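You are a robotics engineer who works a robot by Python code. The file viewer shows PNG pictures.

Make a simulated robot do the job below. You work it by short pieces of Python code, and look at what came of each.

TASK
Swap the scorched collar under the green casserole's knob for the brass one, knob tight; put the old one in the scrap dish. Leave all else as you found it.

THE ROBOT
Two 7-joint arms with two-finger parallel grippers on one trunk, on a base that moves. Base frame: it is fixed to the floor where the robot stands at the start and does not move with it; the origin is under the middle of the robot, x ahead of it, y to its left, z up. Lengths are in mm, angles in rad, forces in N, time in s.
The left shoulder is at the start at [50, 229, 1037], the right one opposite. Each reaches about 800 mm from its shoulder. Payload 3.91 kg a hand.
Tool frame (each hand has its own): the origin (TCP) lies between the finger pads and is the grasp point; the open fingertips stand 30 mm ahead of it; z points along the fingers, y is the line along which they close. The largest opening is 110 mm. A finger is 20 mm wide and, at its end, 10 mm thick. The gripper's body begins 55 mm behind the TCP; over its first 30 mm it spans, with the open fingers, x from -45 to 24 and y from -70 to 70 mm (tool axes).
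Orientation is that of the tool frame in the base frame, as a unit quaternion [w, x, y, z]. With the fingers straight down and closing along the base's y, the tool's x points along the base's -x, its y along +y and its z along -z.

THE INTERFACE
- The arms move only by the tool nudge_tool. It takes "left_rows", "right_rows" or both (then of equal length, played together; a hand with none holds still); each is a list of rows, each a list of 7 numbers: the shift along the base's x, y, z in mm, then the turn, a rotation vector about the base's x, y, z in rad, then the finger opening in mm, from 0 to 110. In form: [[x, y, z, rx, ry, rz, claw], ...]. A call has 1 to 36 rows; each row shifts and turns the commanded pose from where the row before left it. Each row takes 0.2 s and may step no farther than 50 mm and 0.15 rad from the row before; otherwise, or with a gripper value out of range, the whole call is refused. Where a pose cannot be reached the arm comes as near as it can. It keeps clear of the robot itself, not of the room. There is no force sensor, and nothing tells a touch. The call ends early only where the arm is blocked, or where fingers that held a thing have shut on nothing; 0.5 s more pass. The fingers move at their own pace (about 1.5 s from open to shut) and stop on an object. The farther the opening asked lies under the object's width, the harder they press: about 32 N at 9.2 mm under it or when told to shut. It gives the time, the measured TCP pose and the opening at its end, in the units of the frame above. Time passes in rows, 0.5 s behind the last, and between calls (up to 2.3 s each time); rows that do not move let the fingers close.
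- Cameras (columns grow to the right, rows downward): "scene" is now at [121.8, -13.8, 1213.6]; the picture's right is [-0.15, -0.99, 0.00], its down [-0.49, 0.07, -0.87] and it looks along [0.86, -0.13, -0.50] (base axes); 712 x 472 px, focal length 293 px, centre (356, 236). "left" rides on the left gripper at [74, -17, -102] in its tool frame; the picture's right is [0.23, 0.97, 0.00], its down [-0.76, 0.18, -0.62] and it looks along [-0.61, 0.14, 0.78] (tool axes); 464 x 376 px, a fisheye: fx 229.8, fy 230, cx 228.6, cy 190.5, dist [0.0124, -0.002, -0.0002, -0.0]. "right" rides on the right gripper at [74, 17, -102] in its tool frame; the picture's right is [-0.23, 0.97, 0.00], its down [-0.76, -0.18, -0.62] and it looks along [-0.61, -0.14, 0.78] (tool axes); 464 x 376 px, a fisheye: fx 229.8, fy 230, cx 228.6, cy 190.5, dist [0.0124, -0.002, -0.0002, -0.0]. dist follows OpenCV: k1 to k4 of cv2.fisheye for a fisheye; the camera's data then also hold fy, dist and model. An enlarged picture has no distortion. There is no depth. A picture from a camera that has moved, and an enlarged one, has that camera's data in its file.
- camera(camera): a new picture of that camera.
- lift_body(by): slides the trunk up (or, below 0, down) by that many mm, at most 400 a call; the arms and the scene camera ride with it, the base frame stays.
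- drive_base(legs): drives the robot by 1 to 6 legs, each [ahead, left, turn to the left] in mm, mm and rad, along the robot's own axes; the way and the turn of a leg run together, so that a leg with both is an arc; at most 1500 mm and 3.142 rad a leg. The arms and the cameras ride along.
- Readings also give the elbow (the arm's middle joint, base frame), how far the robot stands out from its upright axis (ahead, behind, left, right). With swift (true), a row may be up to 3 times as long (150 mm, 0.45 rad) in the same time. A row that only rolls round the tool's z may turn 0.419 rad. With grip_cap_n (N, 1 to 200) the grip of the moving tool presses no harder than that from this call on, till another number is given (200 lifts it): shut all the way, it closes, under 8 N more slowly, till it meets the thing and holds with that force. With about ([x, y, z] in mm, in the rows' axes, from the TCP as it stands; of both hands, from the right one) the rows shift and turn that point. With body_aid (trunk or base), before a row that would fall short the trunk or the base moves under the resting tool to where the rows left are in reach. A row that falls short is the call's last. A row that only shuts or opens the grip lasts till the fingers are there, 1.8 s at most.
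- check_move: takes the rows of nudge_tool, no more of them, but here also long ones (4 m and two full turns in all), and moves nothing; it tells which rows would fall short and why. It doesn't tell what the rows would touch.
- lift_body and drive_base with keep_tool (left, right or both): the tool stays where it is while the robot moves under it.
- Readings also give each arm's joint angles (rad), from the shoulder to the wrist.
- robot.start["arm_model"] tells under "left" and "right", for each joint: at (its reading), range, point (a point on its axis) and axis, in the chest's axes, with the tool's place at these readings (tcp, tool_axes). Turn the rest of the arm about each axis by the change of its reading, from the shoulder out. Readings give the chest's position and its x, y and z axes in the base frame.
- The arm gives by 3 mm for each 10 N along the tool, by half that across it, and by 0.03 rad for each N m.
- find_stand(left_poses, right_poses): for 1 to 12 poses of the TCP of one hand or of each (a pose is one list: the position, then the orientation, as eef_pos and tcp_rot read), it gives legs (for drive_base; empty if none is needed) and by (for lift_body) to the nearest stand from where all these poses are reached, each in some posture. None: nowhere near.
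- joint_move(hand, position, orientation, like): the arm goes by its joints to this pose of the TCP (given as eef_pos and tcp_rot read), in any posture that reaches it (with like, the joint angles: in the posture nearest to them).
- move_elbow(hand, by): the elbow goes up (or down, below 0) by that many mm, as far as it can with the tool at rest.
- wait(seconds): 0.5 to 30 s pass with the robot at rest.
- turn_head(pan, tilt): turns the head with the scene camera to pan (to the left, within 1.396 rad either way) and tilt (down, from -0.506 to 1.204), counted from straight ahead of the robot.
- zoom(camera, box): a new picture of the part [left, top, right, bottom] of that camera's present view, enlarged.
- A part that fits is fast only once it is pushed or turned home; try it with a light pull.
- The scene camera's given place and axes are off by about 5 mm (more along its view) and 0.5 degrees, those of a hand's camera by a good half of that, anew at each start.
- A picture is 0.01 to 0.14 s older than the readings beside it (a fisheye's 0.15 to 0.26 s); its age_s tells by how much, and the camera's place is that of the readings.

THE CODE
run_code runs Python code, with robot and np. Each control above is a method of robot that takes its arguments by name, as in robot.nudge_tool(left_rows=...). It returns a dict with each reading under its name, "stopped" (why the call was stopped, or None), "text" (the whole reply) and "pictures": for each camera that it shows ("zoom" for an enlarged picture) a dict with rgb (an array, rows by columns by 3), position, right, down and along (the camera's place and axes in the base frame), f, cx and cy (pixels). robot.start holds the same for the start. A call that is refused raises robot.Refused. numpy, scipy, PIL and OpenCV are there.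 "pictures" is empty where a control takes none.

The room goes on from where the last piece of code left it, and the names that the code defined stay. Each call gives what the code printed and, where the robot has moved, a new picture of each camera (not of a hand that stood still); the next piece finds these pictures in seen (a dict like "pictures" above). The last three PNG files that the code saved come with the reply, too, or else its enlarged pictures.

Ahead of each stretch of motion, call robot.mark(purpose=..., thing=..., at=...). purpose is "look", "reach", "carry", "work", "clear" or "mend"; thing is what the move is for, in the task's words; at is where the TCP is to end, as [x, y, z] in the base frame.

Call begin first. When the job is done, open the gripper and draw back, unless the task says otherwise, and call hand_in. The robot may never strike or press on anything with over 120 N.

Request:
begin()

```text
The code runs in /workdir/runs/start0.
time: 0.0
left_eef_pos: [458.1, 99.4, 1152.7]
left_tcp_rot: [0.0, 0.0, 1.0, 0.0]
left_width: 109.8
left_joint angles: [2.164, 0.342, -1.491, 1.206, -1.11, 2.011, -2.15]
left_elbow: [298.8, 311.9, 1208.8]
right_eef_pos: [349.4, -225.5, 1145.8]
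right_tcp_rot: [0.0, 0.0, 1.0, 0.0]
right_width: 109.9
right_joint angles: [2.388, 0.848, -1.614, 1.744, -0.897, 2.011, -2.101]
right_elbow: [199.1, -445.8, 1196.5]
trunk travel left (down, up): [-257.0, 246.0]
robot x, y, heading: [2.1, -0.1, -0.005]
stands out: [505.0, 295.0, 379.0, 511.0]
chest position: [-0.4, -1.0, 1036.9]
chest axes: [[1.0, 0.0, 0.0], [0.0, 1.0, 0.0], [0.0, 0.0, 1.0]]
head pan, tilt: [-0.148, 0.524]
at 0 s; pictures: scene, right, left
```

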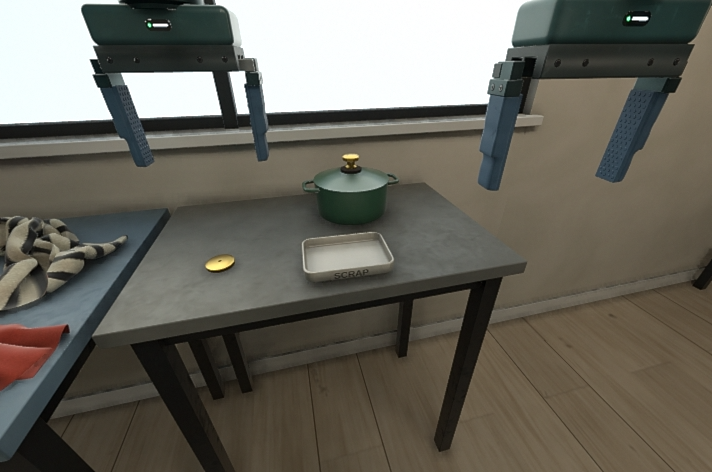

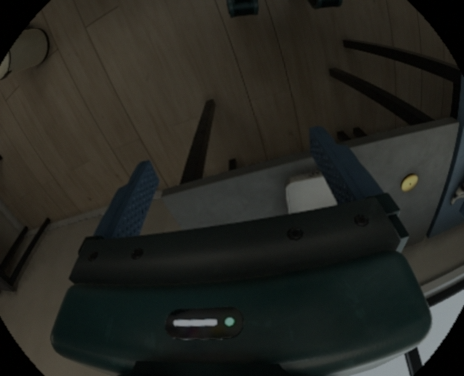

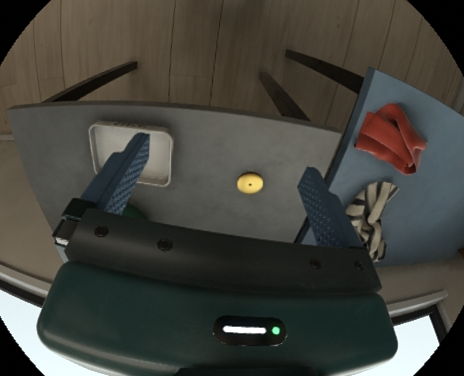

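```python
import json
print({k:v for k,v in robot.start.items() if k not in ('pictures','text')})
for k,p in robot.start['pictures'].items():
    print(k,{a:b for a,b in p.items() if a!='rgb'})
z1=robot.zoom(camera='scene',box=[290,140,410,230])
z2=robot.zoom(camera='scene',box=[190,240,250,285])
z3=robot.zoom(camera='scene',box=[330,148,372,180])
```

```text
{'stopped': None, 'time': 0.0, 'left_eef_pos': [458.1, 99.4, 1152.7], 'left_tcp_rot': [0.0, 0.0, 1.0, 0.0], 'left_width': 109.8, 'left_joint angles': [2.164, 0.342, -1.491, 1.206, -1.11, 2.011, -2.15], 'left_elbow': [298.8, 311.9, 1208.8], 'right_eef_pos': [349.4, -225.5, 1145.8], 'right_tcp_rot': [0.0, 0.0, 1.0, 0.0], 'right_width': 109.9, 'right_joint angles': [2.388, 0.848, -1.614, 1.744, -0.897, 2.011, -2.101], 'right_elbow': [199.1, -445.8, 1196.5], 'trunk travel left (down, up)': [-257.0, 246.0], 'robot x, y, heading': [2.1, -0.1, -0.005], 'stands out': [505.0, 295.0, 379.0, 511.0], 'chest position': [-0.4, -1.0, 1036.9], 'chest axes': [[1.0, 0.0, 0.0], [0.0, 1.0, 0.0], [0.0, 0.0, 1.0]], 'head pan, tilt': [-0.148, 0.524], 'arm_model': {'left': {'at': [2.16456, 0.34139, -1.49016, 1.20532, -1.1109, 2.00992, -2.1499], 'range': [[-1.15192, 2.96706], [-0.40143, 2.56563], [-2.56563, 2.56563], [0.03491, 2.51327], [-2.86234, 2.86234], [-2.00713, 2.00713], [-3.00197, 3.00197]], 'point': [[50.0, 164.6, 0.0], [50.0, 229.0, 0.0], [122.6, 260.1, 49.0], [296.7, 314.0, 168.5], [357.2, 254.3, 217.4], [458.3, 99.7, 304.1], [458.3, 99.7, 249.1]], 'axis': [[0.0, -1.0, 0.0], [-0.5595, 0.0, 0.8288], [-0.781, -0.3349, -0.5272], [0.58, -0.0759, -0.811], [-0.4954, 0.7575, -0.4252], [0.8369, 0.5473, 0.0], [0.0, 0.0001, 1.0]], 'slides': [False, False, False, False, False, False, False], 'tcp': [458.3, 99.7, 114.1], 'tool_axes': [[-1.0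, 0.0, 0.0], [0.0, 1.0, -0.0001], [0.0, -0.0001, -1.0]]}, 'right': {'at': [2.38831, 0.84771, -1.61478, 1.74376, -0.89762, 2.00992, -2.10207], 'range': [[-1.15192, 2.96706], [-0.40143, 2.56563], [-2.56563, 2.56563], [0.03491, 2.51327], [-2.86234, 2.86234], [-2.00713, 2.00713], [-3.00197, 3.00197]], 'point': [[50.0, -164.6, 0.0], [50.0, -229.0, 0.0], [92.1, -298.7, 44.9], [201.2, -448.2, 160.0], [256.0, -385.8, 212.1], [349.5, -226.6, 298.9], [349.5, -226.6, 243.9]], 'axis': [[0.0, -1.0, 0.0], [0.7295, 0.0, -0.684], [0.4526, -0.7498, 0.4827], [-0.7062, 0.0291, 0.7074], [0.4584, 0.7803, 0.4255], [-0.8622, 0.5066, -0.0002], [0.0004, 0.0003, -1.0]], 'slides': [False, False, False, False, False, False, False], 'tcp': [349.6, -226.6, 108.9], 'tool_axes': [[-1.0, 0.0, -0.0004], [0.0, 1.0, 0.0003], [0.0004, 0.0003, -1.0]]}}}
scene {'position': array([ 121.8,  -13.8, 1213.6]), 'right': array([-0.148, -0.989,  0.   ]), 'down': array([-0.4947,  0.074 , -0.8659]), 'along': array([ 0.8564, -0.1281, -0.5002]), 'f': 293.0, 'cx': 356.0, 'cy': 236.0, 'age_s': 0.108}
right {'position': array([ 276. , -210.3, 1249.4]), 'right': array([ 2.269e-01,  9.739e-01, -7.000e-04]), 'down': array([ 0.7609, -0.1768,  0.6244]), 'along': array([ 0.608 , -0.1422, -0.7811]), 'f': 229.8, 'cx': 228.6, 'cy': 190.5, 'fy': 230.0, 'dist': array([ 0.0124, -0.002 , -0.0002, -0.    ]), 'model': 'fisheye', 'age_s': 0.223}
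left {'position': array([ 384.5,   81.5, 1254.6]), 'right': array([-2.262e-01,  9.740e-01, -1.000e-04]), 'down': array([0.7623, 0.177 , 0.6226]), 'along': array([ 0.6064,  0.1409, -0.7826]), 'f': 229.8, 'cx': 228.6, 'cy': 190.5, 'fy': 230.0, 'dist': array([ 0.0124, -0.002 , -0.0002, -0.    ]), 'model': 'fisheye', 'age_s': 0.178}
at 0 s; pictures: 002_zoom.png, 003_zoom.png, 004_zoom.png
```

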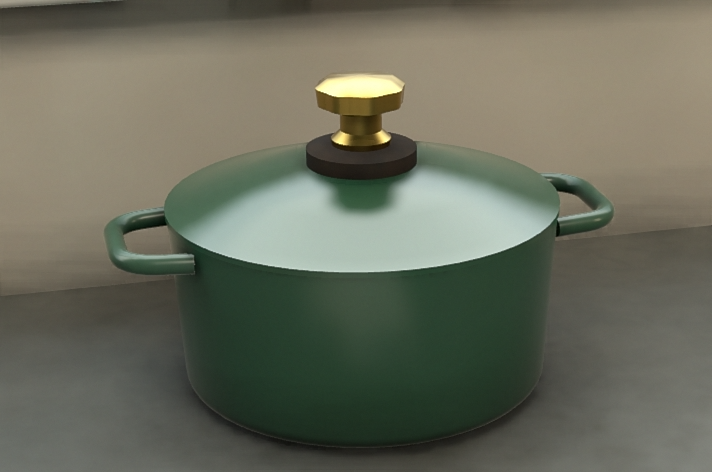

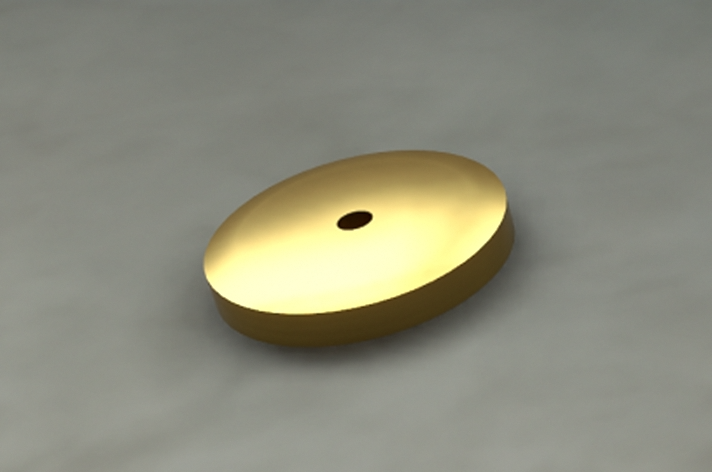

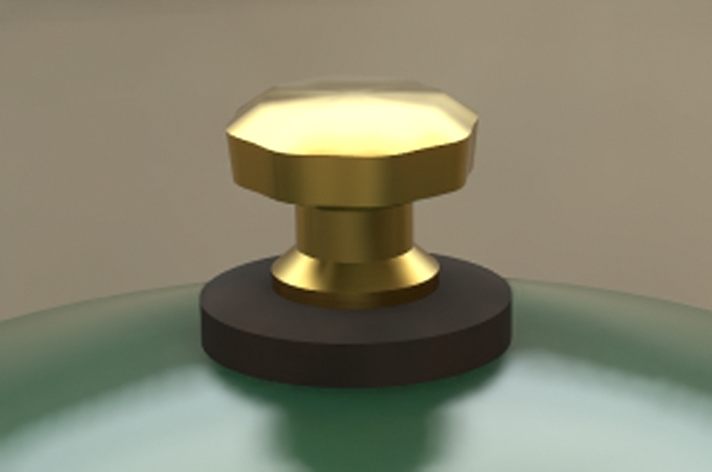

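```python
import cv2
from PIL import Image, ImageDraw
from scipy.spatial.transform import Rotation as Rot
def ray(p,u,v):
    if p.get('model')=='fisheye':
        K=np.array([[p['f'],0,p['cx']],[0,p['fy'],p['cy']],[0,0,1.]])
        x,y=cv2.fisheye.undistortPoints(np.array([[[u,v]]],float),K,np.array(p['dist'],float))[0,0]
    else:
        x=(u-p['cx'])/p['f']; y=(v-p['cy'])/p.get('fy',p['f'])
    d=np.array(p['right'])*x+np.array(p['down'])*y+np.array(p['along'])
    return np.array(p['position'],float), d/np.linalg.norm(d)
def proj(p,X):
    X=np.atleast_2d(np.array(X,float))-p['position']
    c=np.stack([X@p['right'],X@p['down'],X@p['along']],1)
    if p.get('model')=='fisheye':
        r=np.hypot(c[:,0],c[:,1]); th=np.arctan2(r,c[:,2]); k=p['dist']
        td=th*(1+k[0]*th**2+k[1]*th**4+k[2]*th**6+k[3]*th**8)
        return np.stack([p['cx']+p['f']*td*c[:,0]/r,p['cy']+p['fy']*td*c[:,1]/r],1)
    return np.stack([p['cx']+p['f']*c[:,0]/c[:,2],p['cy']+p.get('fy',p['f'])*c[:,1]/c[:,2]],1)
def tri(*obs):
    A=np.zeros((3,3));b=np.zeros(3);rs=[]
    for p,u,v in obs:
        o,d=ray(p,u,v);M=np.eye(3)-np.outer(d,d);A+=M;b+=M@o;rs.append((o,d))
    X=np.linalg.solve(A,b)
    return X,[round(float(np.linalg.norm(np.cross(X-o,d))),1) for o,d in rs]
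def onz(p,u,v,z):
    o,d=ray(p,u,v);return o+d*(z-o[2])/d[2]
np.set_printoptions(precision=3,suppress=True)
S0=robot.start['pictures']
Z1,Z2,Z3=[z['pictures']['zoom'] for z in (z1,z2,z3)]
print({a:b for a,b in Z2.items() if a!='rgb'})
zl=robot.zoom(camera='left',box=[225,163,275,203])['pictures']['zoom']
zr=robot.zoom(camera='right',box=[385,163,435,203])['pictures']['zoom']
zl2=robot.zoom(camera='left',box=[70,105,190,205])['pictures']['zoom']
print({a:b for a,b in zl.items() if a!='rgb'})
```

```text
{'position': array([ 121.8,  -13.8, 1213.6]), 'right': array([-0.148, -0.989,  0.   ]), 'down': array([-0.495,  0.074, -0.866]), 'along': array([ 0.856, -0.128, -0.5  ]), 'f': 3073.0, 'cx': 1782.5, 'cy': -42.0, 'age_s': 0.108}
{'position': array([ 384.5,   81.5, 1254.6]), 'right': array([-0.226,  0.974, -0.   ]), 'down': array([0.762, 0.177, 0.623]), 'along': array([ 0.606,  0.141, -0.783]), 'f': 1730.9, 'cx': 67.5, 'cy': 289.3, 'age_s': 0.178}
at 0 s; pictures: 005_zoom.png, 006_zoom.png, 007_zoom.png
```

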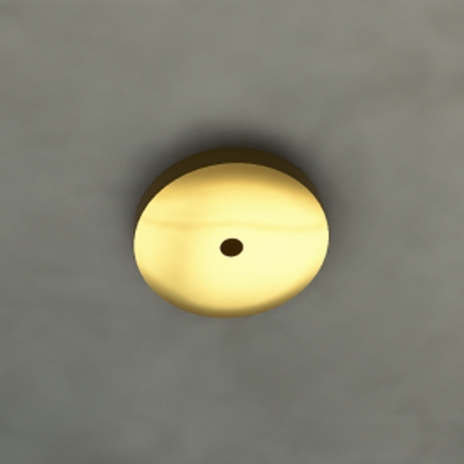

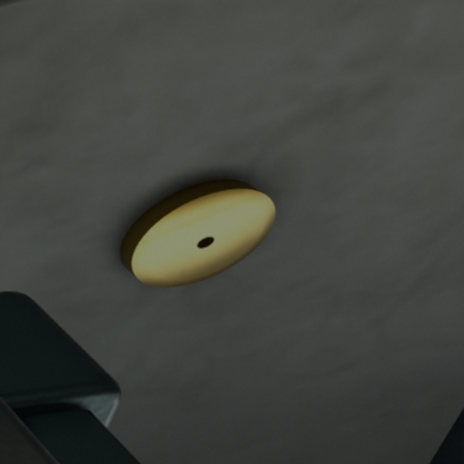

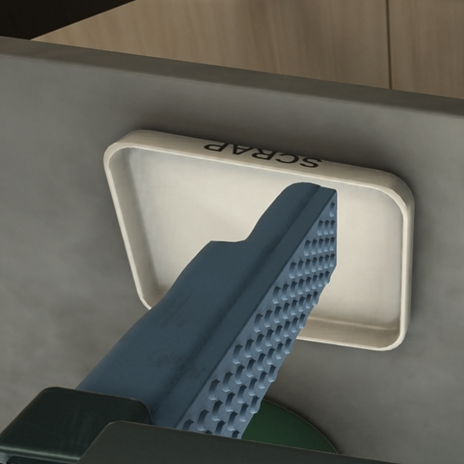

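```python
B,e=tri((Z2,354.5,220),(zl,231.5,247),(zr,205.5,242));print(B,e)
print(tri((Z2,354.5,220),(zl,231.5,247)),tri((zl,231.5,247),(zr,205.5,242)))
# table corners
print(tri((S0['scene'],526,262),(S0['left'],7,107)),tri((S0['scene'],93,337),(S0['left'],341,133)))
for z in (B[2]-12,):
    for uv in [(93,337),(526,262),(426,182),(171,208)]: print(onz(S0['scene'],*uv,z))
    print('pot bottom front',onz(Z1,366,446,z),onz(Z1,189,375,z),onz(Z1,544,362,z))
print(np.linalg.norm(onz(zl,134,243,B[2]-3)-onz(zl,329,238,B[2]-3)))
print(np.linalg.norm(onz(zl,220,247,B[2])-onz(zl,243,247,B[2])))
```

```text
[665.074 194.242 860.665] [0.3, 0.9, 0.9]
(array([663.981, 194.024, 861.06 ]), [0.4, 0.4]) (array([664.969, 194.27 , 860.928]), [0.9, 0.9])
(array([ 567.926, -436.987,  853.824]), [6.6, 6.6]) (array([501.559, 349.534, 843.085]), [0.7, 0.7])
[495.889 344.949 848.665]
[ 581.343 -453.563  848.665]
[1099.15  -418.81   848.665]
[993.481 413.929 848.665]
pot bottom front [ 805.95  -105.097  848.665] [903.987 -19.362 848.665] [ 891.569 -218.331  848.665]
55.80434590282668
6.560453193152478
at 0 s; pictures: none, as the robot has not moved
```

```python
from scipy.optimize import least_squares
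def fitcirc(p,pts,z):
    P=np.array([onz(p,u,v,z)[:2] for u,v in pts])
    f=lambda q:np.hypot(P[:,0]-q[0],P[:,1]-q[1])-q[2]
    r=least_squares(f,[*P.mean(0),30]);return r.x,np.abs(r.fun).max()
print(fitcirc(Z1,[(190,380),(205,405),(245,428),(300,442),(366,446),(430,441),(490,421),(530,393),(543,368)],849))
def zat(p,u,v,xy):
    o,d=ray(p,u,v);t=((np.array(xy)-o[:2])@d[:2])/(d[:2]@d[:2]);return o+t*d
c=[905,-118]
for n,uv in dict(lidL=(165,212),lidR=(560,201),hL=(105,240),hR=(613,210)).items(): print(n,zat(Z1,*uv,c))
for n,uv in dict(colL=(200,305),colR=(512,295),colLb=(202,342),colRb=(512,335),kL=(226,132),kR=(479,121),kLb=(232,175),kRb=(474,168),ktop=(352,100),nL=(296,240),nR=(413,236),fL=(271,275),fR=(440,268),fLb=(272,288)).items(): print(n,zat(Z3,*uv,c))
for uv in [(301,240),(380,231),(396,261),(304,273)]: print(onz(S0['scene'],*uv,872))
print(tri((S0['scene'],304,273),(zl2,410,185)))
robot.zoom(camera='scene',box=[290,215,410,295]);
robot.zoom(camera='right',box=[180,0,380,120]);
```

```text
(array([ 903.211, -117.369,   98.793]), np.float64(1.5752637599177177))
lidL [904.883 -12.931 942.878]
lidR [ 877.805 -218.457  947.617]
hL [899.187  19.149 931.283]
hR [ 866.035 -243.983  945.44 ]
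colL [907.823 -88.156 971.488]
colR [ 900.305 -145.711  973.053]
colLb [907.813 -88.342 964.436]
colRb [ 900.29  -145.782  965.441]
kL [ 907.469  -93.737 1003.51 ]
kR [ 901.533 -139.505 1005.274]
kLb [907.403 -94.648 995.616]
kRb [ 901.694 -138.652  996.666]
ktop [ 905.176 -116.663 1009.028]
nL [ 906.395 -106.149  983.355]
nR [ 903.602 -127.602  983.983]
fL [ 906.85  -101.431  976.857]
fR [ 902.79  -132.535  978.   ]
fLb [ 906.837 -101.571  974.4  ]
[707.185  25.268 872.   ]
[ 721.872 -161.843  872.   ]
[ 594.25  -166.607  872.   ]
[581.452  18.013 872.   ]
(array([566.082,  19.597, 882.078]), [2.8, 2.8])
at 0 s; pictures: 008_zoom.png, 009_zoom.png
```

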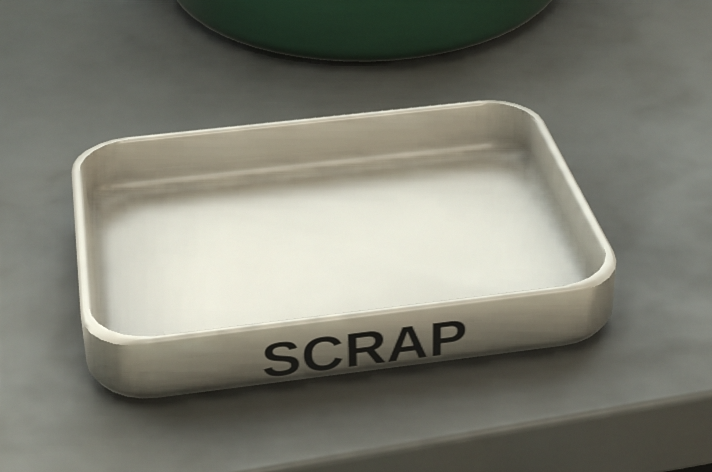

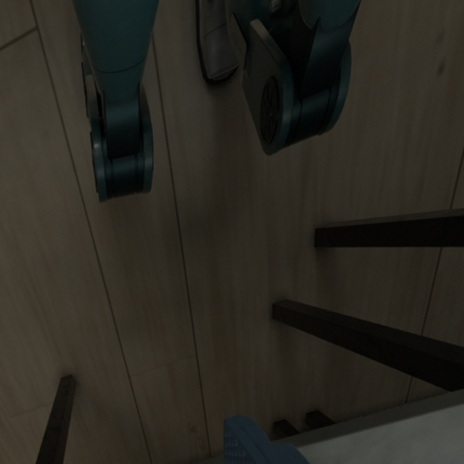

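```python
AM=robot.start['arm_model']
def fk(hand,q,full=False):
    m=AM[hand];R=np.eye(3);t=np.zeros(3);pts=[]
    for i in range(7):
        a=np.array(m['axis'][i]);a/=np.linalg.norm(a);p=np.array(m['point'][i])
        pts.append(R@p+t)
        Ri=Rot.from_rotvec(a*(q[i]-m['at'][i])).as_matrix()
        t=t+R@(p-Ri@p);R=R@Ri
    T=R@np.array(m['tcp'])+t;Rt=R@np.array(m['tool_axes']).T
    return (T,Rt,pts) if full else (T,Rt)
for h in AM:
    P=np.array(AM[h]['point']);print(np.linalg.norm(P[3]-P[1]),np.linalg.norm(P[5]-P[3]))
def quat(R):
    x,y,z,w=Rot.from_matrix(R).as_quat();return [w,x,y,z]
def Rq(q): return Rot.from_quat([q[1],q[2],q[3],q[0]]).as_matrix()
RD=Rq([0,0,1,0])
def Rz(a): return Rot.from_rotvec([0,0,a]).as_matrix()
def Ry(a): return Rot.from_rotvec([0,a,0]).as_matrix()
def Rx(a): return Rot.from_rotvec([a,0,0]).as_matrix()
def pose(p,R): return [float(x) for x in list(p)+quat(R)]
r=robot.find_stand(left_poses=[pose([903,-117,990],Rz(-.5)@RD),pose([903,-117,1040],Rz(-.5)@RD),pose([640,-70,885],RD),pose([665,194,880],RD),pose([915,10,950],RD)],right_poses=[pose([903,-117,1015],RD),pose([903,-117,1070],RD)])
print(r['text'])
p=S0['right']
for uv in [(243,15),(325,7)]:
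    print(onz(p,*uv,70))
for uv in [(211,100),(331,72),(344,43)]: print('leg',onz(p,*uv,0))
for uv in [(442,452)]: print('leg',onz(S0['scene'],*uv,0))
```

```text
310.60930443243325 300.7098435369218
310.66071525057686 300.65372108124654
legs: [[375.0, -75.0, 0.0]]
by: 200.0
[ 193.48  -123.248   70.   ]
[196.897 284.545  70.   ]
leg [ 604.867 -387.456    0.   ]
leg [560.307 303.976   0.   ]
leg [398.266 399.392   0.   ]
leg [ 599.618 -401.619    0.   ]
at 0 s; pictures: scene
```

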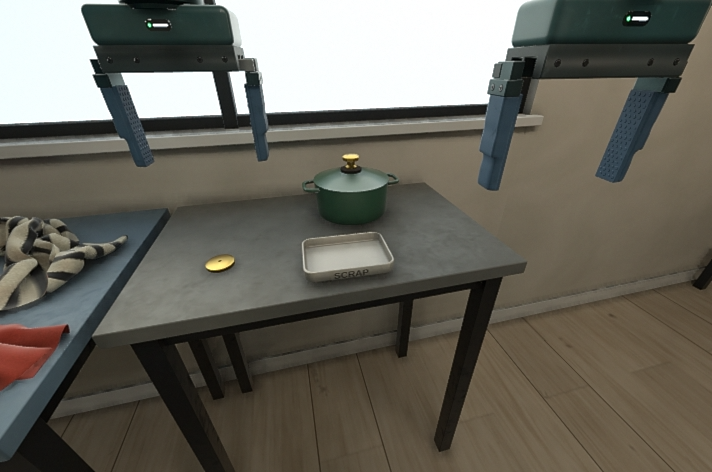

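```python
robot.mark(purpose='reach',thing="green casserole's knob",at=[699,-340,1346])
r=robot.lift_body(by=200);print(r['text'])
r=robot.turn_head(pan=0.0,tilt=0.92);print(r['text'])
```

```text
time: 3.0
left_eef_pos: [458.1, 99.8, 1350.1]
left_tcp_rot: [0.0, 0.0, 1.0, 0.0]
left_width: 109.8
left_joint angles: [2.162, 0.342, -1.489, 1.208, -1.112, 2.009, -2.147]
left_elbow: [297.7, 313.7, 1405.7]
right_eef_pos: [349.4, -225.9, 1345.8]
right_tcp_rot: [0.0, 0.0, 1.0, 0.0]
right_width: 109.9
right_joint angles: [2.386, 0.85, -1.614, 1.747, -0.899, 2.009, -2.1]
right_elbow: [201.1, -450.3, 1396.5]
trunk travel left (down, up): [-457.0, 46.0]
robot x, y, heading: [2.1, -0.1, -0.005]
stands out: [505.0, 295.0, 380.0, 512.0]
chest position: [0.4, 1.2, 1238.2]
chest axes: [[1.0, 0.0, -0.0001], [0.0, 1.0, 0.0], [0.0001, 0.0, 1.0]]
head pan, tilt: [-0.148, 0.524]
time: 4.3
left_eef_pos: [459.4, 98.9, 1351.5]
left_tcp_rot: [0.0, 0.0, 1.0, 0.0]
left_width: 109.8
left_joint angles: [2.164, 0.342, -1.489, 1.206, -1.112, 2.011, -2.15]
left_elbow: [297.7, 314.6, 1405.1]
right_eef_pos: [349.9, -227.1, 1345.6]
right_tcp_rot: [0.0, 0.0, 1.0, 0.0]
right_width: 109.9
right_joint angles: [2.388, 0.848, -1.613, 1.745, -0.897, 2.011, -2.101]
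right_elbow: [203.1, -448.0, 1397.7]
trunk travel left (down, up): [-457.0, 46.0]
robot x, y, heading: [2.1, -0.1, -0.005]
stands out: [505.0, 295.0, 379.0, 512.0]
chest position: [0.3, 1.2, 1238.2]
chest axes: [[1.0, 0.0, 0.0], [0.0, 1.0, 0.0], [0.0, 0.0, 1.0]]
head pan, tilt: [0.002, 0.922]
at 4 s; pictures: scene, right, left
```

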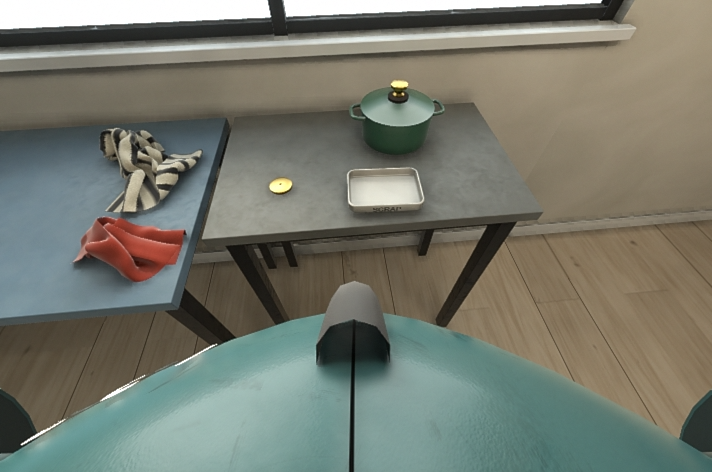

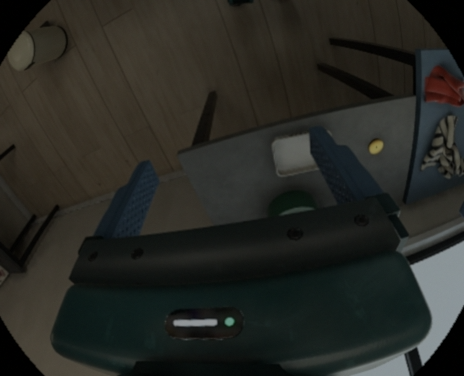

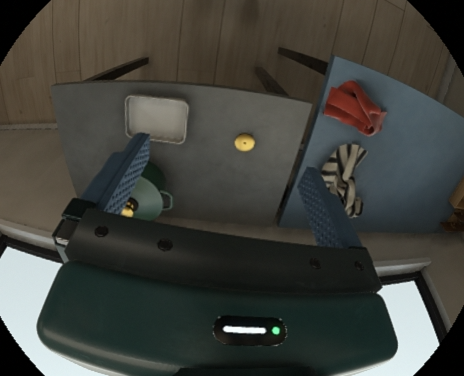

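```python
S1=dict(seen)
print({a:b for a,b in S1['scene'].items() if a!='rgb'})
for uv in [(180,305),(200,240),(542,212)]: print(onz(S1['scene'],*uv,849))
A1=robot.zoom(camera='scene',box=[338,72,458,160])['pictures']['zoom']
A2=robot.zoom(camera='left',box=[110,165,185,240])['pictures']['zoom']
A3=robot.zoom(camera='left',box=[112,80,202,160])['pictures']['zoom']
```

```text
{'position': array([ 105.8,    0.1, 1379.4]), 'right': array([ 0.001, -1.   ,  0.   ]), 'down': array([-0.796, -0.001, -0.605]), 'along': array([ 0.605,  0.001, -0.796]), 'f': 293.0, 'cx': 356.0, 'cy': 236.0, 'age_s': 0.095}
[341.513 339.848 849.   ]
[497.368 351.679 849.   ]
[ 582.673 -450.438  849.   ]
at 4 s; pictures: 015_zoom.png, 016_zoom.png, 017_zoom.png
```

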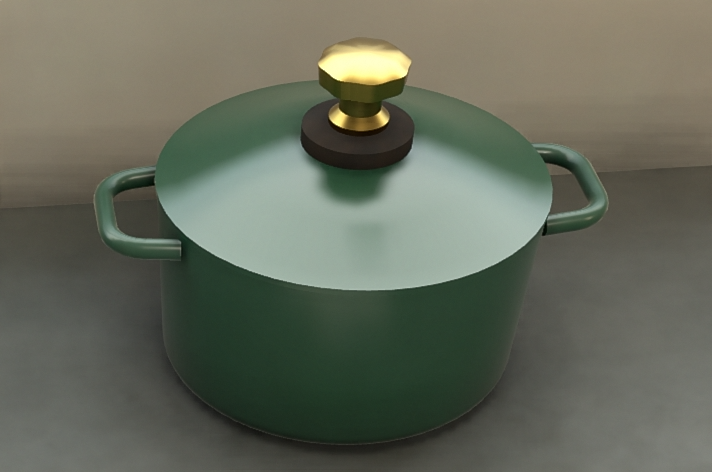

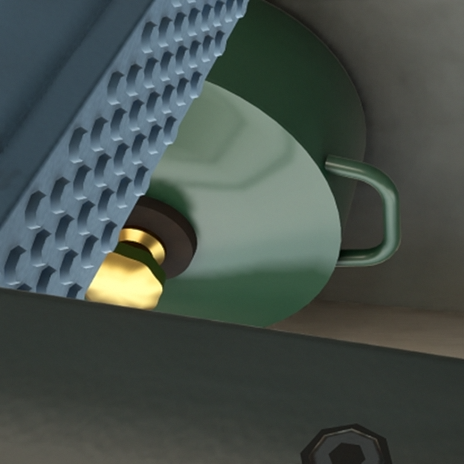

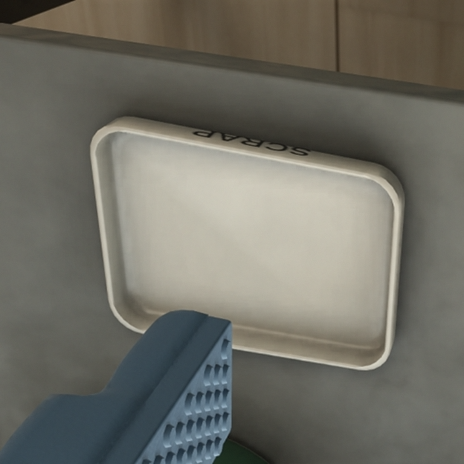

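```python
for uv in [(91,120),(408,180),(388,373),(110,330)]: print(onz(A3,*uv,874))
print(tri((A1,180,250),(A2,327,163),(Z1,194,264)))
robot.mark(purpose='reach',thing="green casserole's knob",at=[695,-340,1346])
r=robot.drive_base(legs=[[345,-115,0]]);print(r['text'])
```

```text
[ 581.179 -155.13   874.   ]
[573.199  24.225 874.   ]
[701.22  26.16 874.  ]
[ 711.437 -153.595  874.   ]
(array([831.847, -23.257, 942.051]), [2.2, 2.7, 1.9])
time: 7.0
left_eef_pos: [804.2, -5.8, 1350.2]
left_tcp_rot: [0.0, -0.005, 1.0, 0.001]
left_width: 109.8
left_joint angles: [2.164, 0.34, -1.489, 1.204, -1.112, 2.011, -2.15]
left_elbow: [644.6, 208.6, 1407.1]
right_eef_pos: [700.1, -333.9, 1347.0]
right_tcp_rot: [0.0, -0.005, 1.0, -0.001]
right_width: 109.9
right_joint angles: [2.388, 0.848, -1.613, 1.745, -0.897, 2.011, -2.101]
right_elbow: [552.1, -555.7, 1397.9]
trunk travel left (down, up): [-457.0, 46.0]
robot x, y, heading: [352.1, -109.4, 0.011]
stands out: [506.0, 295.0, 379.0, 512.0]
chest position: [348.7, -111.5, 1236.4]
chest axes: [[0.9999, 0.0108, -0.0004], [-0.0108, 0.9999, 0.0001], [0.0004, -0.0001, 1.0]]
head pan, tilt: [0.002, 0.922]
at 7 s; pictures: scene, right, left
```

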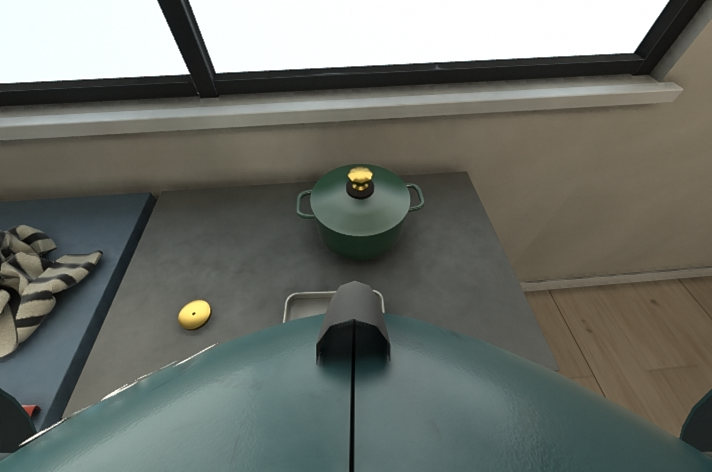

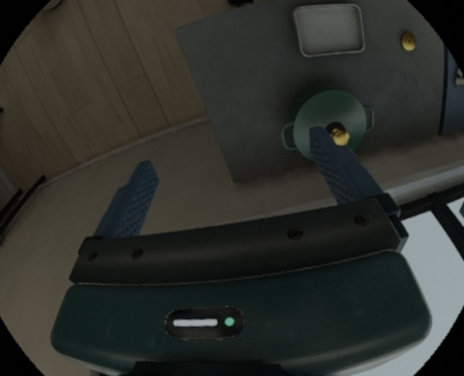

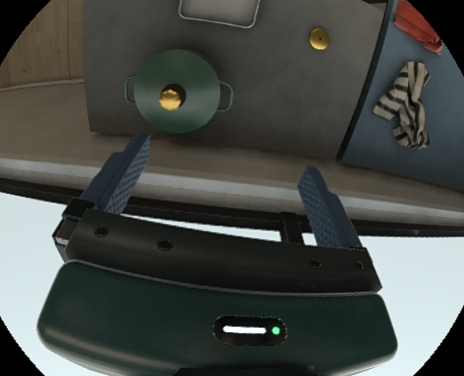

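```python
S2=dict(seen)
C1=robot.zoom(camera='scene',box=[288,150,432,246])['pictures']['zoom']
C2=robot.zoom(camera='left',box=[118,35,240,145])['pictures']['zoom']
C3=robot.zoom(camera='right',box=[275,80,380,175])['pictures']['zoom']
```

```text
at 7 s; pictures: 020_zoom.png, 021_zoom.png, 022_zoom.png
```

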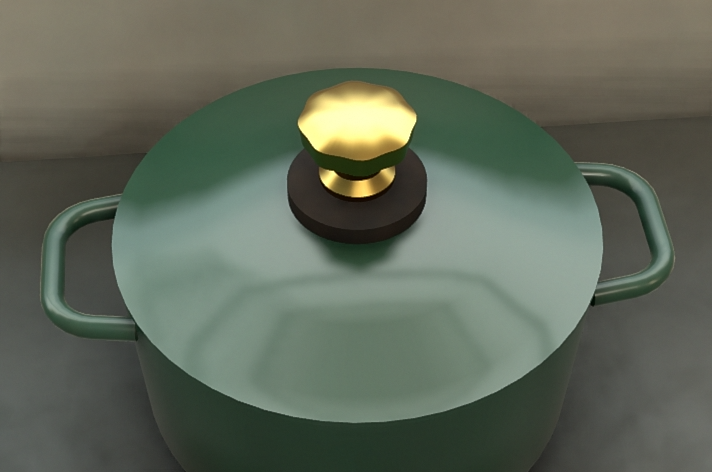

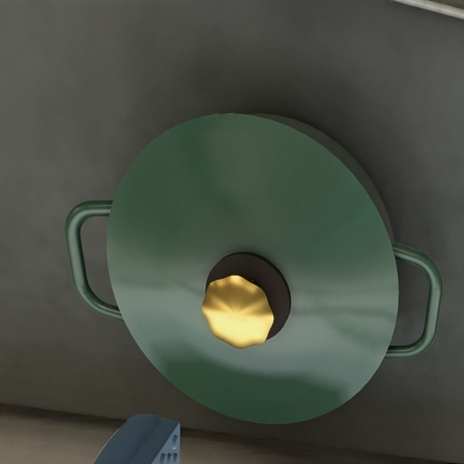

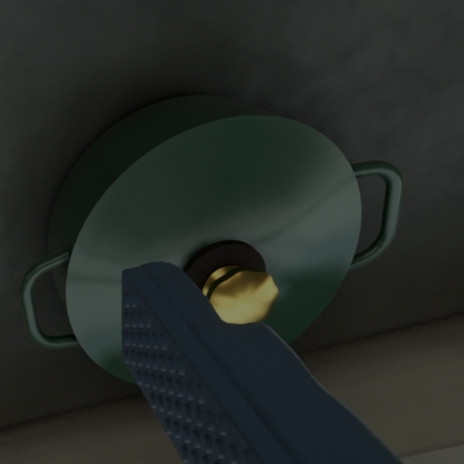

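```python
D1=robot.zoom(camera='scene',box=[330,162,390,202])['pictures']['zoom']
D2=robot.zoom(camera='left',box=[152,78,192,118])['pictures']['zoom']
D3=robot.zoom(camera='right',box=[318,114,358,154])['pictures']['zoom']
```

```text
at 7 s; pictures: 023_zoom.png, 024_zoom.png, 025_zoom.png
```

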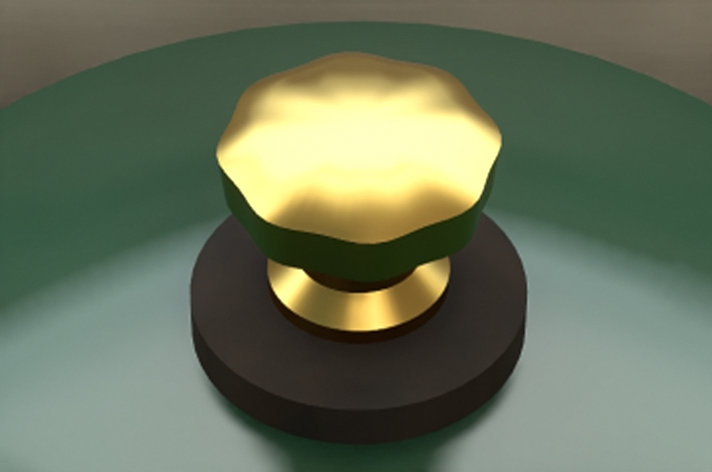

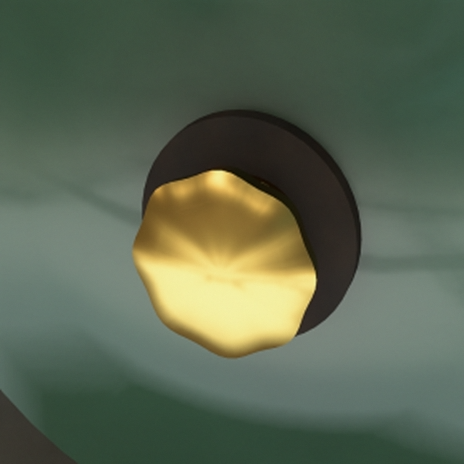

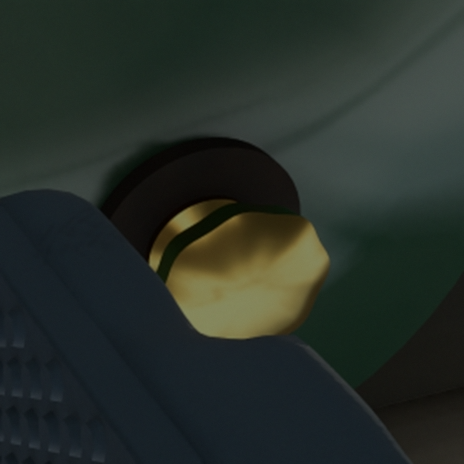

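```python
sv=[(371,243),(472,209),(501,138),(446,72),(348,52),(246,91),(217,156),(266,221)]
lv=[(219,170),(157,189),(133,254),(165,326),(232,358),(294,338),(317,277),(286,205)]
V=[]
for a,b in zip(sv,lv):
    X,e=tri((D1,*a),(D2,*b));V.append(X);print(X,e)
V=np.array(V);kc=V.mean(0);print('kc',kc)
print(np.degrees(np.arctan2(V[:,1]-kc[1],V[:,0]-kc[0]))%45,np.hypot(V[:,1]-kc[1],V[:,0]-kc[0]))
print('with right',tri((D1,217,156),(D2,317,277),(D3,330,262)),tri((D2,317,277),(D3,330,262)),tri((D2,286,205),(D3,308,219)))
print('scene/scene',tri((D1,217,156),(Z3,226,132)),tri((D1,501,138),(Z3,479,121)))
for z in (970,973,976):
    print(z,fitcirc(D1,[(191,300),(205,345),(250,385),(305,404),(360,409),(420,402),(470,382),(512,340),(527,292),(510,243),(205,248)],z),fitcirc(D2,[(143,205),(152,168),(180,133),(235,116),(285,130),(325,168),(350,225),(349,280),(325,320)],z))
# handle outer bar centre line corners
print(tri((C1,58,318),(C2,432,270),(C3,394,170)),tri((C1,62,220),(C2,424,345),(C3,382,243)))
print(tri((C1,134,329),(C2,394,249),(C3,353,168)))
print(tri((C1,660,275),(C2,76,210),(C3,30,275)),tri((C1,635,180),(C2,85,295),(C3,37,335)))
```

```text
[ 860.93  -113.8   1006.414] [1.0, 1.0]
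[ 869.172 -129.018 1005.835] [1.9, 1.9]
[ 885.684 -133.982 1006.177] [1.9, 1.9]
[ 901.291 -125.317 1006.641] [1.8, 1.8]
[ 905.333 -108.716 1007.122] [2.3, 2.3]
[ 896.456  -92.976 1006.645] [1.4, 1.4]
[ 879.95   -88.729 1007.22 ] [1.4, 1.4]
[ 864.74   -97.282 1007.413] [1.0, 1.0]
kc [ 882.945 -111.228 1006.683]
[6.665 7.254 6.865 7.477 6.4   8.488 7.581 7.546] [22.165 22.499 22.919 23.133 22.529 22.708 22.697 22.932]
with right (array([ 879.756,  -89.168, 1005.501]), [2.0, 1.6, 2.2]) (array([ 881.056,  -88.045, 1000.451]), [0.7, 0.7]) (array([ 865.233,  -96.827, 1003.003]), [0.5, 0.5])
scene/scene (array([ 874.777,  -90.357, 1012.267]), [0.1, 0.1]) (array([ 881.133, -135.815, 1010.812]), [0.4, 0.4])
970 (array([ 889.45 , -113.046,   28.654]), np.float64(0.4350082186748345)) (array([ 884.77 , -111.221,   27.711]), np.float64(0.6470998160862678))
973 (array([ 886.257, -113.023,   28.444]), np.float64(0.4318197879932164)) (array([ 883.826, -110.686,   27.539]), np.float64(0.6430847188159134))
976 (array([ 883.063, -113.   ,   28.234]), np.float64(0.42863135736386937)) (array([ 882.883, -110.152,   27.367]), np.float64(0.6390696213015872))
(array([843.113,   8.604, 936.136]), [0.3, 1.5, 1.3]) (array([895.718,  13.718, 937.168]), [1.6, 1.0, 2.1])
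(array([835.046, -21.515, 939.272]), [2.1, 2.1, 2.4])
(array([ 864.328, -236.146,  938.385]), [3.9, 3.6, 1.9]) (array([ 917.385, -232.926,  939.534]), [4.4, 3.5, 4.8])
at 7 s; pictures: none, as the robot has not moved
```

```python
last=r
cmd={h:[np.array(r[h+'_eef_pos'],float),Rz(0.0108)@RD,110.0] for h in ('left','right')}
def ease(n,a=0.2):
    t=(np.arange(n)+.5)/n;v=np.minimum(1,np.minimum(t,1-t)/a+0.15);s=np.cumsum(v);return s/s[-1]
def rows_from(h,poses):
    p,R,w=cmd[h];rows=[]
    for p2,R2,w2 in poses:
        rows.append([float(x) for x in list(np.array(p2)-p)+list(Rot.from_matrix(R2@R.T).as_rotvec())+[w2]]);p,R=np.array(p2,float),R2
    return rows
def bez(P,s):
    P=[np.array(x,float) for x in P]
    def f(t):
        Q=P
        while len(Q)>1: Q=[a*(1-t)+b*t for a,b in zip(Q[:-1],Q[1:])]
        return Q[0]
    T=np.linspace(0,1,200);C=np.array([f(t) for t in T]);L=np.r_[0,np.cumsum(np.linalg.norm(np.diff(C,axis=0),axis=1))]
    if L[-1]<1e-6: return [P[0]]*len(s)
    return [f(t) for t in np.interp(np.array(s)*L[-1],L,T)]
def seg(start,p2,R2=None,w=None,n=10,via=(),rv=None,a=0.2,rs=(0,1)):
    p,R,w0=start;s=ease(n,a);w=w0 if w is None else w
    if rv is None: rv=Rot.from_matrix((R if R2 is None else R2)@R.T).as_rotvec()
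    sr=np.clip((s-rs[0])/(rs[1]-rs[0]),0,1)
    return [[q,Rot.from_rotvec(np.array(rv)*k).as_matrix()@R,w] for q,k in zip(bez([p,*via,p2],s),sr)]
LOG=[]
def report(r):
    for h in ('left','right'):
        dp=np.array(r[h+'_eef_pos'])-cmd[h][0];dr=Rot.from_matrix(Rq(r[h+'_tcp_rot'])@cmd[h][1].T).as_rotvec()
        print(h,r[h+'_eef_pos'],'err',dp.round(1),dr.round(3),'w',r[h+'_width'],'q',r[h+'_joint angles'])
    print('stopped',r['stopped'],'t',r['time'],'chest',r['chest position'])
def go(left=None,right=None,**kw):
    global last
    a={}
    if left is not None and right is not None:
        n=max(len(left),len(right));left=left+[left[-1]]*(n-len(left));right=right+[right[-1]]*(n-len(right))
    if left is not None:a['left_rows']=rows_from('left',left)
    if right is not None:a['right_rows']=rows_from('right',right)
    r=robot.nudge_tool(**a,**kw)
    if left is not None:cmd['left']=[np.array(left[-1][0],float),left[-1][1],left[-1][2]]
    if right is not None:cmd['right']=[np.array(right[-1][0],float),right[-1][1],right[-1][2]]
    last=r;LOG.append((r,{h:list(cmd[h]) for h in cmd}));report(r)
    if r['stopped']: print(r['text'])
    return r
def chk(left=None,right=None):
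    a={}
    if left is not None:a['left_rows']=rows_from('left',left)
    if right is not None:a['right_rows']=rows_from('right',right)
    for k,v in a.items():
        v=np.array(v);print(k,len(v),'max step',np.linalg.norm(v[:,:3],axis=1).max().round(1),np.linalg.norm(v[:,3:6],axis=1).max().round(3))
    print(robot.check_move(**a)['text'])
rad=np.radians
PC=np.array([883.,-111,0]);yaw=rad(7.0)
U=np.array([-np.sin(yaw),np.cos(yaw),0]);Tn=np.array([np.cos(yaw),np.sin(yaw),0]);EZ=np.array([0,0,1.])
RH=Rz(yaw)@Rx(-rad(58))@Rz(np.pi/2)@RD;print(RH)
pH=PC+129*U+946*EZ
pHpre=pH-45*RH[:,2]
L1=seg(cmd['left'],pHpre,RH,n=21,via=[[830,90,1150]])
R1=seg(cmd['right'],[868,-140,1130],rv=[0,0,-2.5],n=21,via=[[780,-280,1200]])
R2=seg(R1[-1],[883,-111,1062],Rz(rad(-285.2))@RD,n=21)
print(pHpre)
chk(L1,R1)
R3=seg(R2[-1],[883,-111,1012],n=2);R4=seg(R3[-1],[883,-111,1012],rv=[0,0,rad(315)],n=8,a=.01)
chk(right=R1[2::3]+R2[2::3]+R3+R4)
```

```text
[[ 0.065 -0.993  0.103]
 [-0.526 -0.122 -0.842]
 [ 0.848 -0.    -0.53 ]]
[862.628  54.916 969.846]
left_rows 21 max step 22.0 0.105
right_rows 21 max step 19.0 0.139
every row is in reach
right_rows 24 max step 57.0 0.687
every row is in reach
at 7 s; pictures: scene
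```

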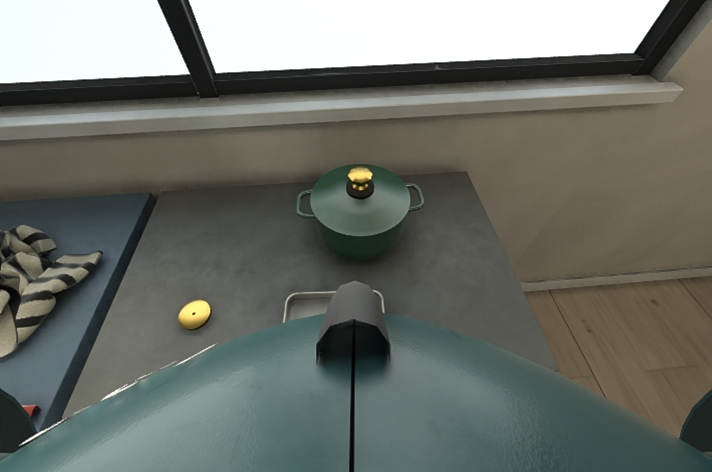

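```python
R1=seg(cmd['right'],[868,-140,1130],rv=[0,0,-2.5],n=21,via=[[780,-280,1200]],w=72)
robot.mark(purpose='reach',thing="green casserole's handle and knob",at=[float(x) for x in pH])
r=go(L1,R1)
```

```text
left [863.5, 53.8, 971.9] err [ 0.9 -1.1  2.1] [-0.001  0.002 -0.004] w 109.8 q [1.292, 0.885, -1.681, 1.428, -0.585, 0.82, -1.531]
right [866.8, -139.6, 1127.4] err [-1.2  0.4 -2.6] [-0.003  0.003  0.003] w 71.9 q [2.093, 0.127, -2.147, 1.265, -0.904, 1.323, 0.25]
stopped None t 11.6 chest [348.6, -111.6, 1236.3]
at 12 s; pictures: scene, right, left
```

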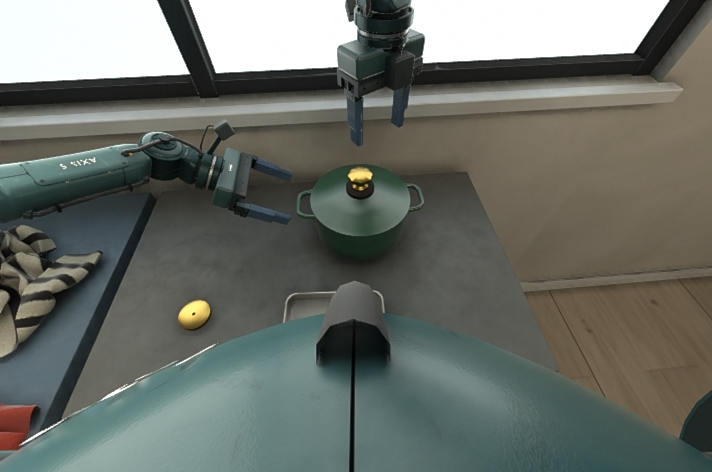

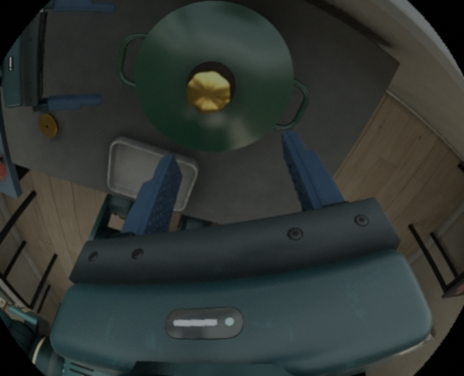

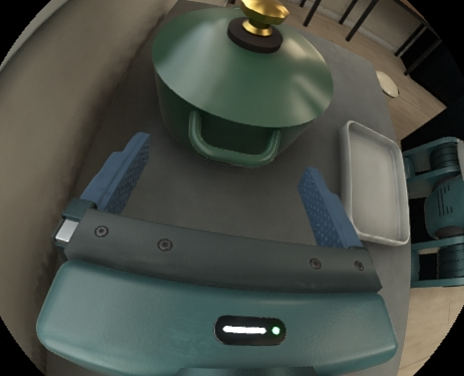

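```python
S3=dict(seen)
E1=robot.zoom(camera='left',box=[165,60,305,190])['pictures']['zoom']
E2=robot.zoom(camera='right',box=[178,55,242,119])['pictures']['zoom']
E3=robot.zoom(camera='right',box=[30,0,170,125])['pictures']['zoom']
```

```text
at 12 s; pictures: 031_zoom.png, 032_zoom.png, 033_zoom.png
```

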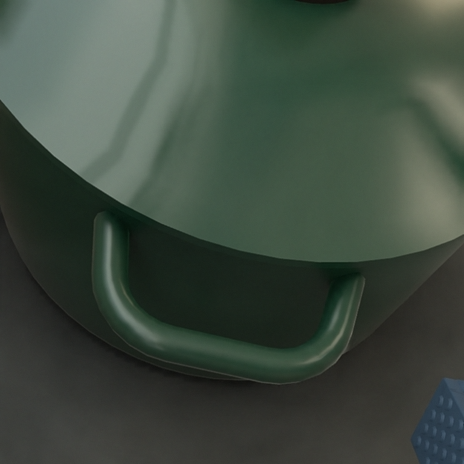

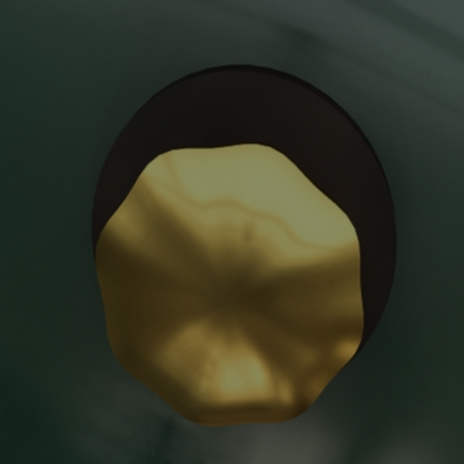

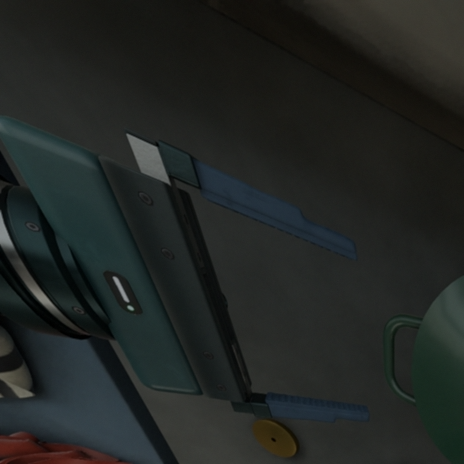

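```python
def loc(X): d=X-PC; return np.array([d@U,d@Tn,d[2]]).round(1)
for z in (933,937):
    print(z,[loc(onz(E1,*uv,z)) for uv in [(93,250),(359,305),(111,217),(348,282),(200,353)]])
print(tri((E1,348,283),(C1,134,329),(C2,394,249),(C3,353,168)))
rv_=[(262,145),(161,153),(97,250),(115,360),(200,424),(297,418),(362,340),(355,228)]
for z in (1002,1005):
    P=np.array([onz(E2,*uv,z) for uv in rv_]);c=P.mean(0);print(c,np.linalg.norm(P-c,axis=1).mean(),np.degrees(np.arctan2(P[:,1]-c[1],P[:,0]-c[0])))
print(fitcirc(E2,[(92,220),(108,152),(150,98),(235,69),(310,90),(368,145),(396,240),(385,305)],972))
def overlay(p,curves,name,scale=1,gain=1):
    im=Image.fromarray(np.clip(p['rgb'].astype(float)*gain,0,255).astype(np.uint8));im=im.resize((im.width*scale,im.height*scale),Image.BICUBIC);d=ImageDraw.Draw(im)
    for C in curves:
        for u,v in (proj(p,C)+.5)*scale-.5: d.ellipse([u-1,v-1,u+1,v+1],fill=(255,0,0))
    im.save(name)
def circ(c,r,n=48,R=np.eye(3)):
    a=np.linspace(0,2*np.pi,n,endpoint=False);return np.array(c)+(R@np.stack([r*np.cos(a),r*np.sin(a),0*a])).T
def fing(h,r):
    p=np.array(r[h+'_eef_pos']);R=Rq(r[h+'_tcp_rot']);w=r[h+'_width']/2
    return np.array([p+R@[x,s*w,z] for s in(-1,1) for x in (-10,10) for z in (30,20,10,0,-10,-20)])
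overlay(S3['left'],[circ([883,-111,973],28),circ([883,-111,948],101),circ([883,-111,850],96),fing('left',last)],'a.png',2)
overlay(S3['right'],[circ([883,-111,973],28),circ([883,-111,948],101),fing('left',last),fing('right',last)],'b.png',2,2)
```

```text
933 [array([104.5,  32.2, 933. ]), array([103.4, -45. , 933. ]), array([ 92.5,  29.2, 933. ]), array([ 96.4, -41.3, 933. ]), array([129. ,  -0.8, 933. ])]
937 [array([107.3,  31.8, 937. ]), array([106.2, -43.4, 937. ]), array([ 95.6,  28.9, 937. ]), array([ 99.4, -39.8, 937. ]), array([131.2,  -0.3, 937. ])]
(array([834.464, -20.236, 937.601]), [4.5, 3.4, 3.0, 1.3])
[ 874.38  -112.766 1002.   ] 22.74757517217848 [   8.952   49.493   96.661  141.48  -173.226 -128.83   -84.112  -39.403]
[ 875.195 -112.681 1005.   ] 22.44957200398401 [   8.952   49.493   96.661  141.48  -173.226 -128.83   -84.112  -39.403]
(array([ 874.996, -112.805,   27.792]), np.float64(0.10895337427565721))
at 12 s; pictures: a.png, b.png
```

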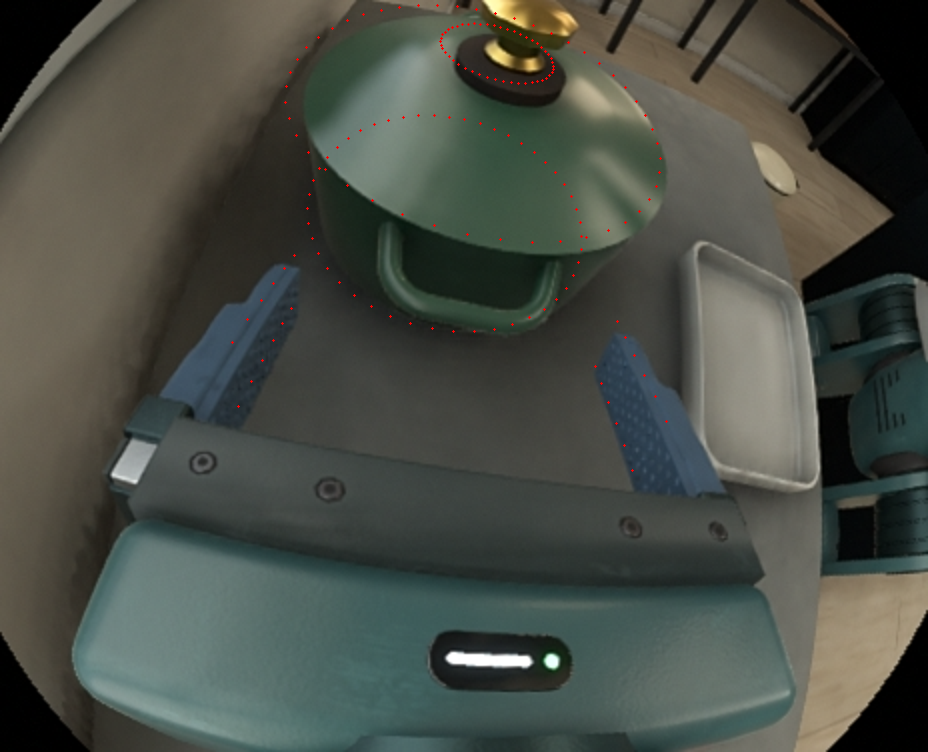

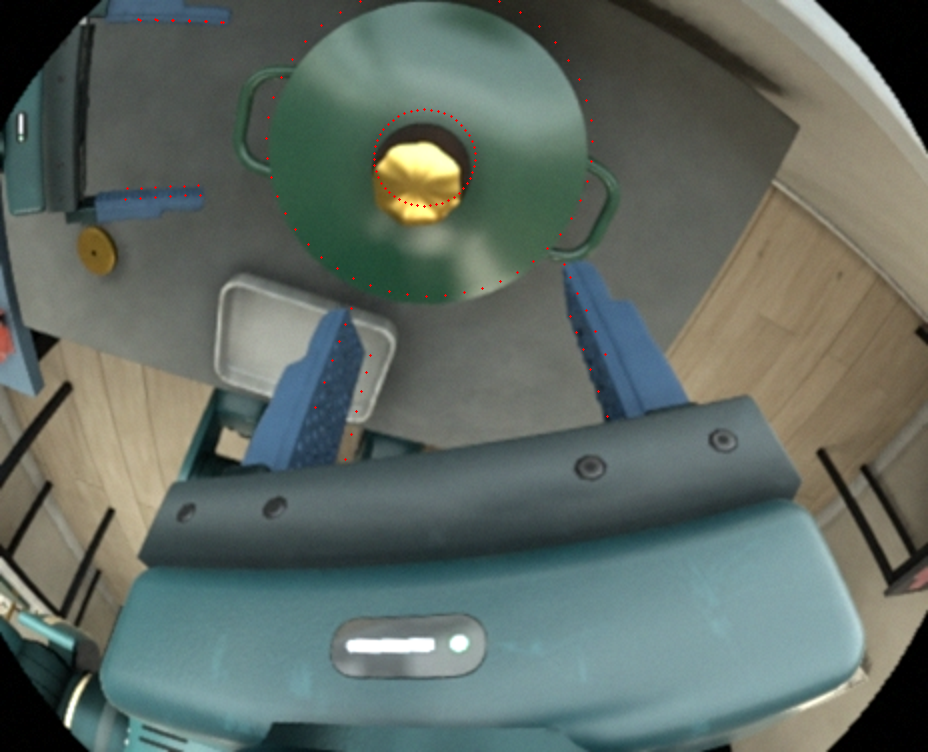

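```python
def zm(c,box): return robot.zoom(camera=c,box=[float(x) for x in box])['pictures']['zoom']
E4=zm('left',[215,0,300,70]);E5=zm('left',[145,0,345,130]);E6=zm('right',[110,0,320,160])
F1=zm('left',[115,120,165,170]);F2=zm('left',[285,155,335,205]);F3=zm('right',[142,143,192,193]);F4=zm('right',[270,120,320,170])
def mosaic(ps,name,gain=None,cols=2):
    ims=[np.clip(p['rgb']*(float(gain[i]) if gain else 1.),0,255).astype(np.uint8) for i,p in enumerate(ps)]
    H=max(i.shape[0] for i in ims);W=max(i.shape[1] for i in ims);rows=(len(ims)+cols-1)//cols
    M=np.zeros((H*rows,W*cols,3),np.uint8)
    for k,i in enumerate(ims): M[(k//cols)*H:(k//cols)*H+i.shape[0],(k%cols)*W:(k%cols)*W+i.shape[1]]=i
    Image.fromarray(M).save(name)
def ov(p,curves,gain=1):
    im=Image.fromarray(np.clip(p['rgb'].astype(float)*gain,0,255).astype(np.uint8));d=ImageDraw.Draw(im)
    for C in curves:
        for u,v in proj(p,C): d.ellipse([u-1,v-1,u+1,v+1],fill=(255,0,0))
    return {'rgb':np.array(im)}
r3=last
mosaic([ov(F1,[fing('left',last)]),ov(F2,[fing('left',last)]),ov(F3,[fing('right',last)],2),ov(F4,[fing('right',last)],2)],'a.png')
mosaic([E4,E5,E6],'b.png',[1.3,1.3,2])
```

```text
at 12 s; pictures: a.png, b.png
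```

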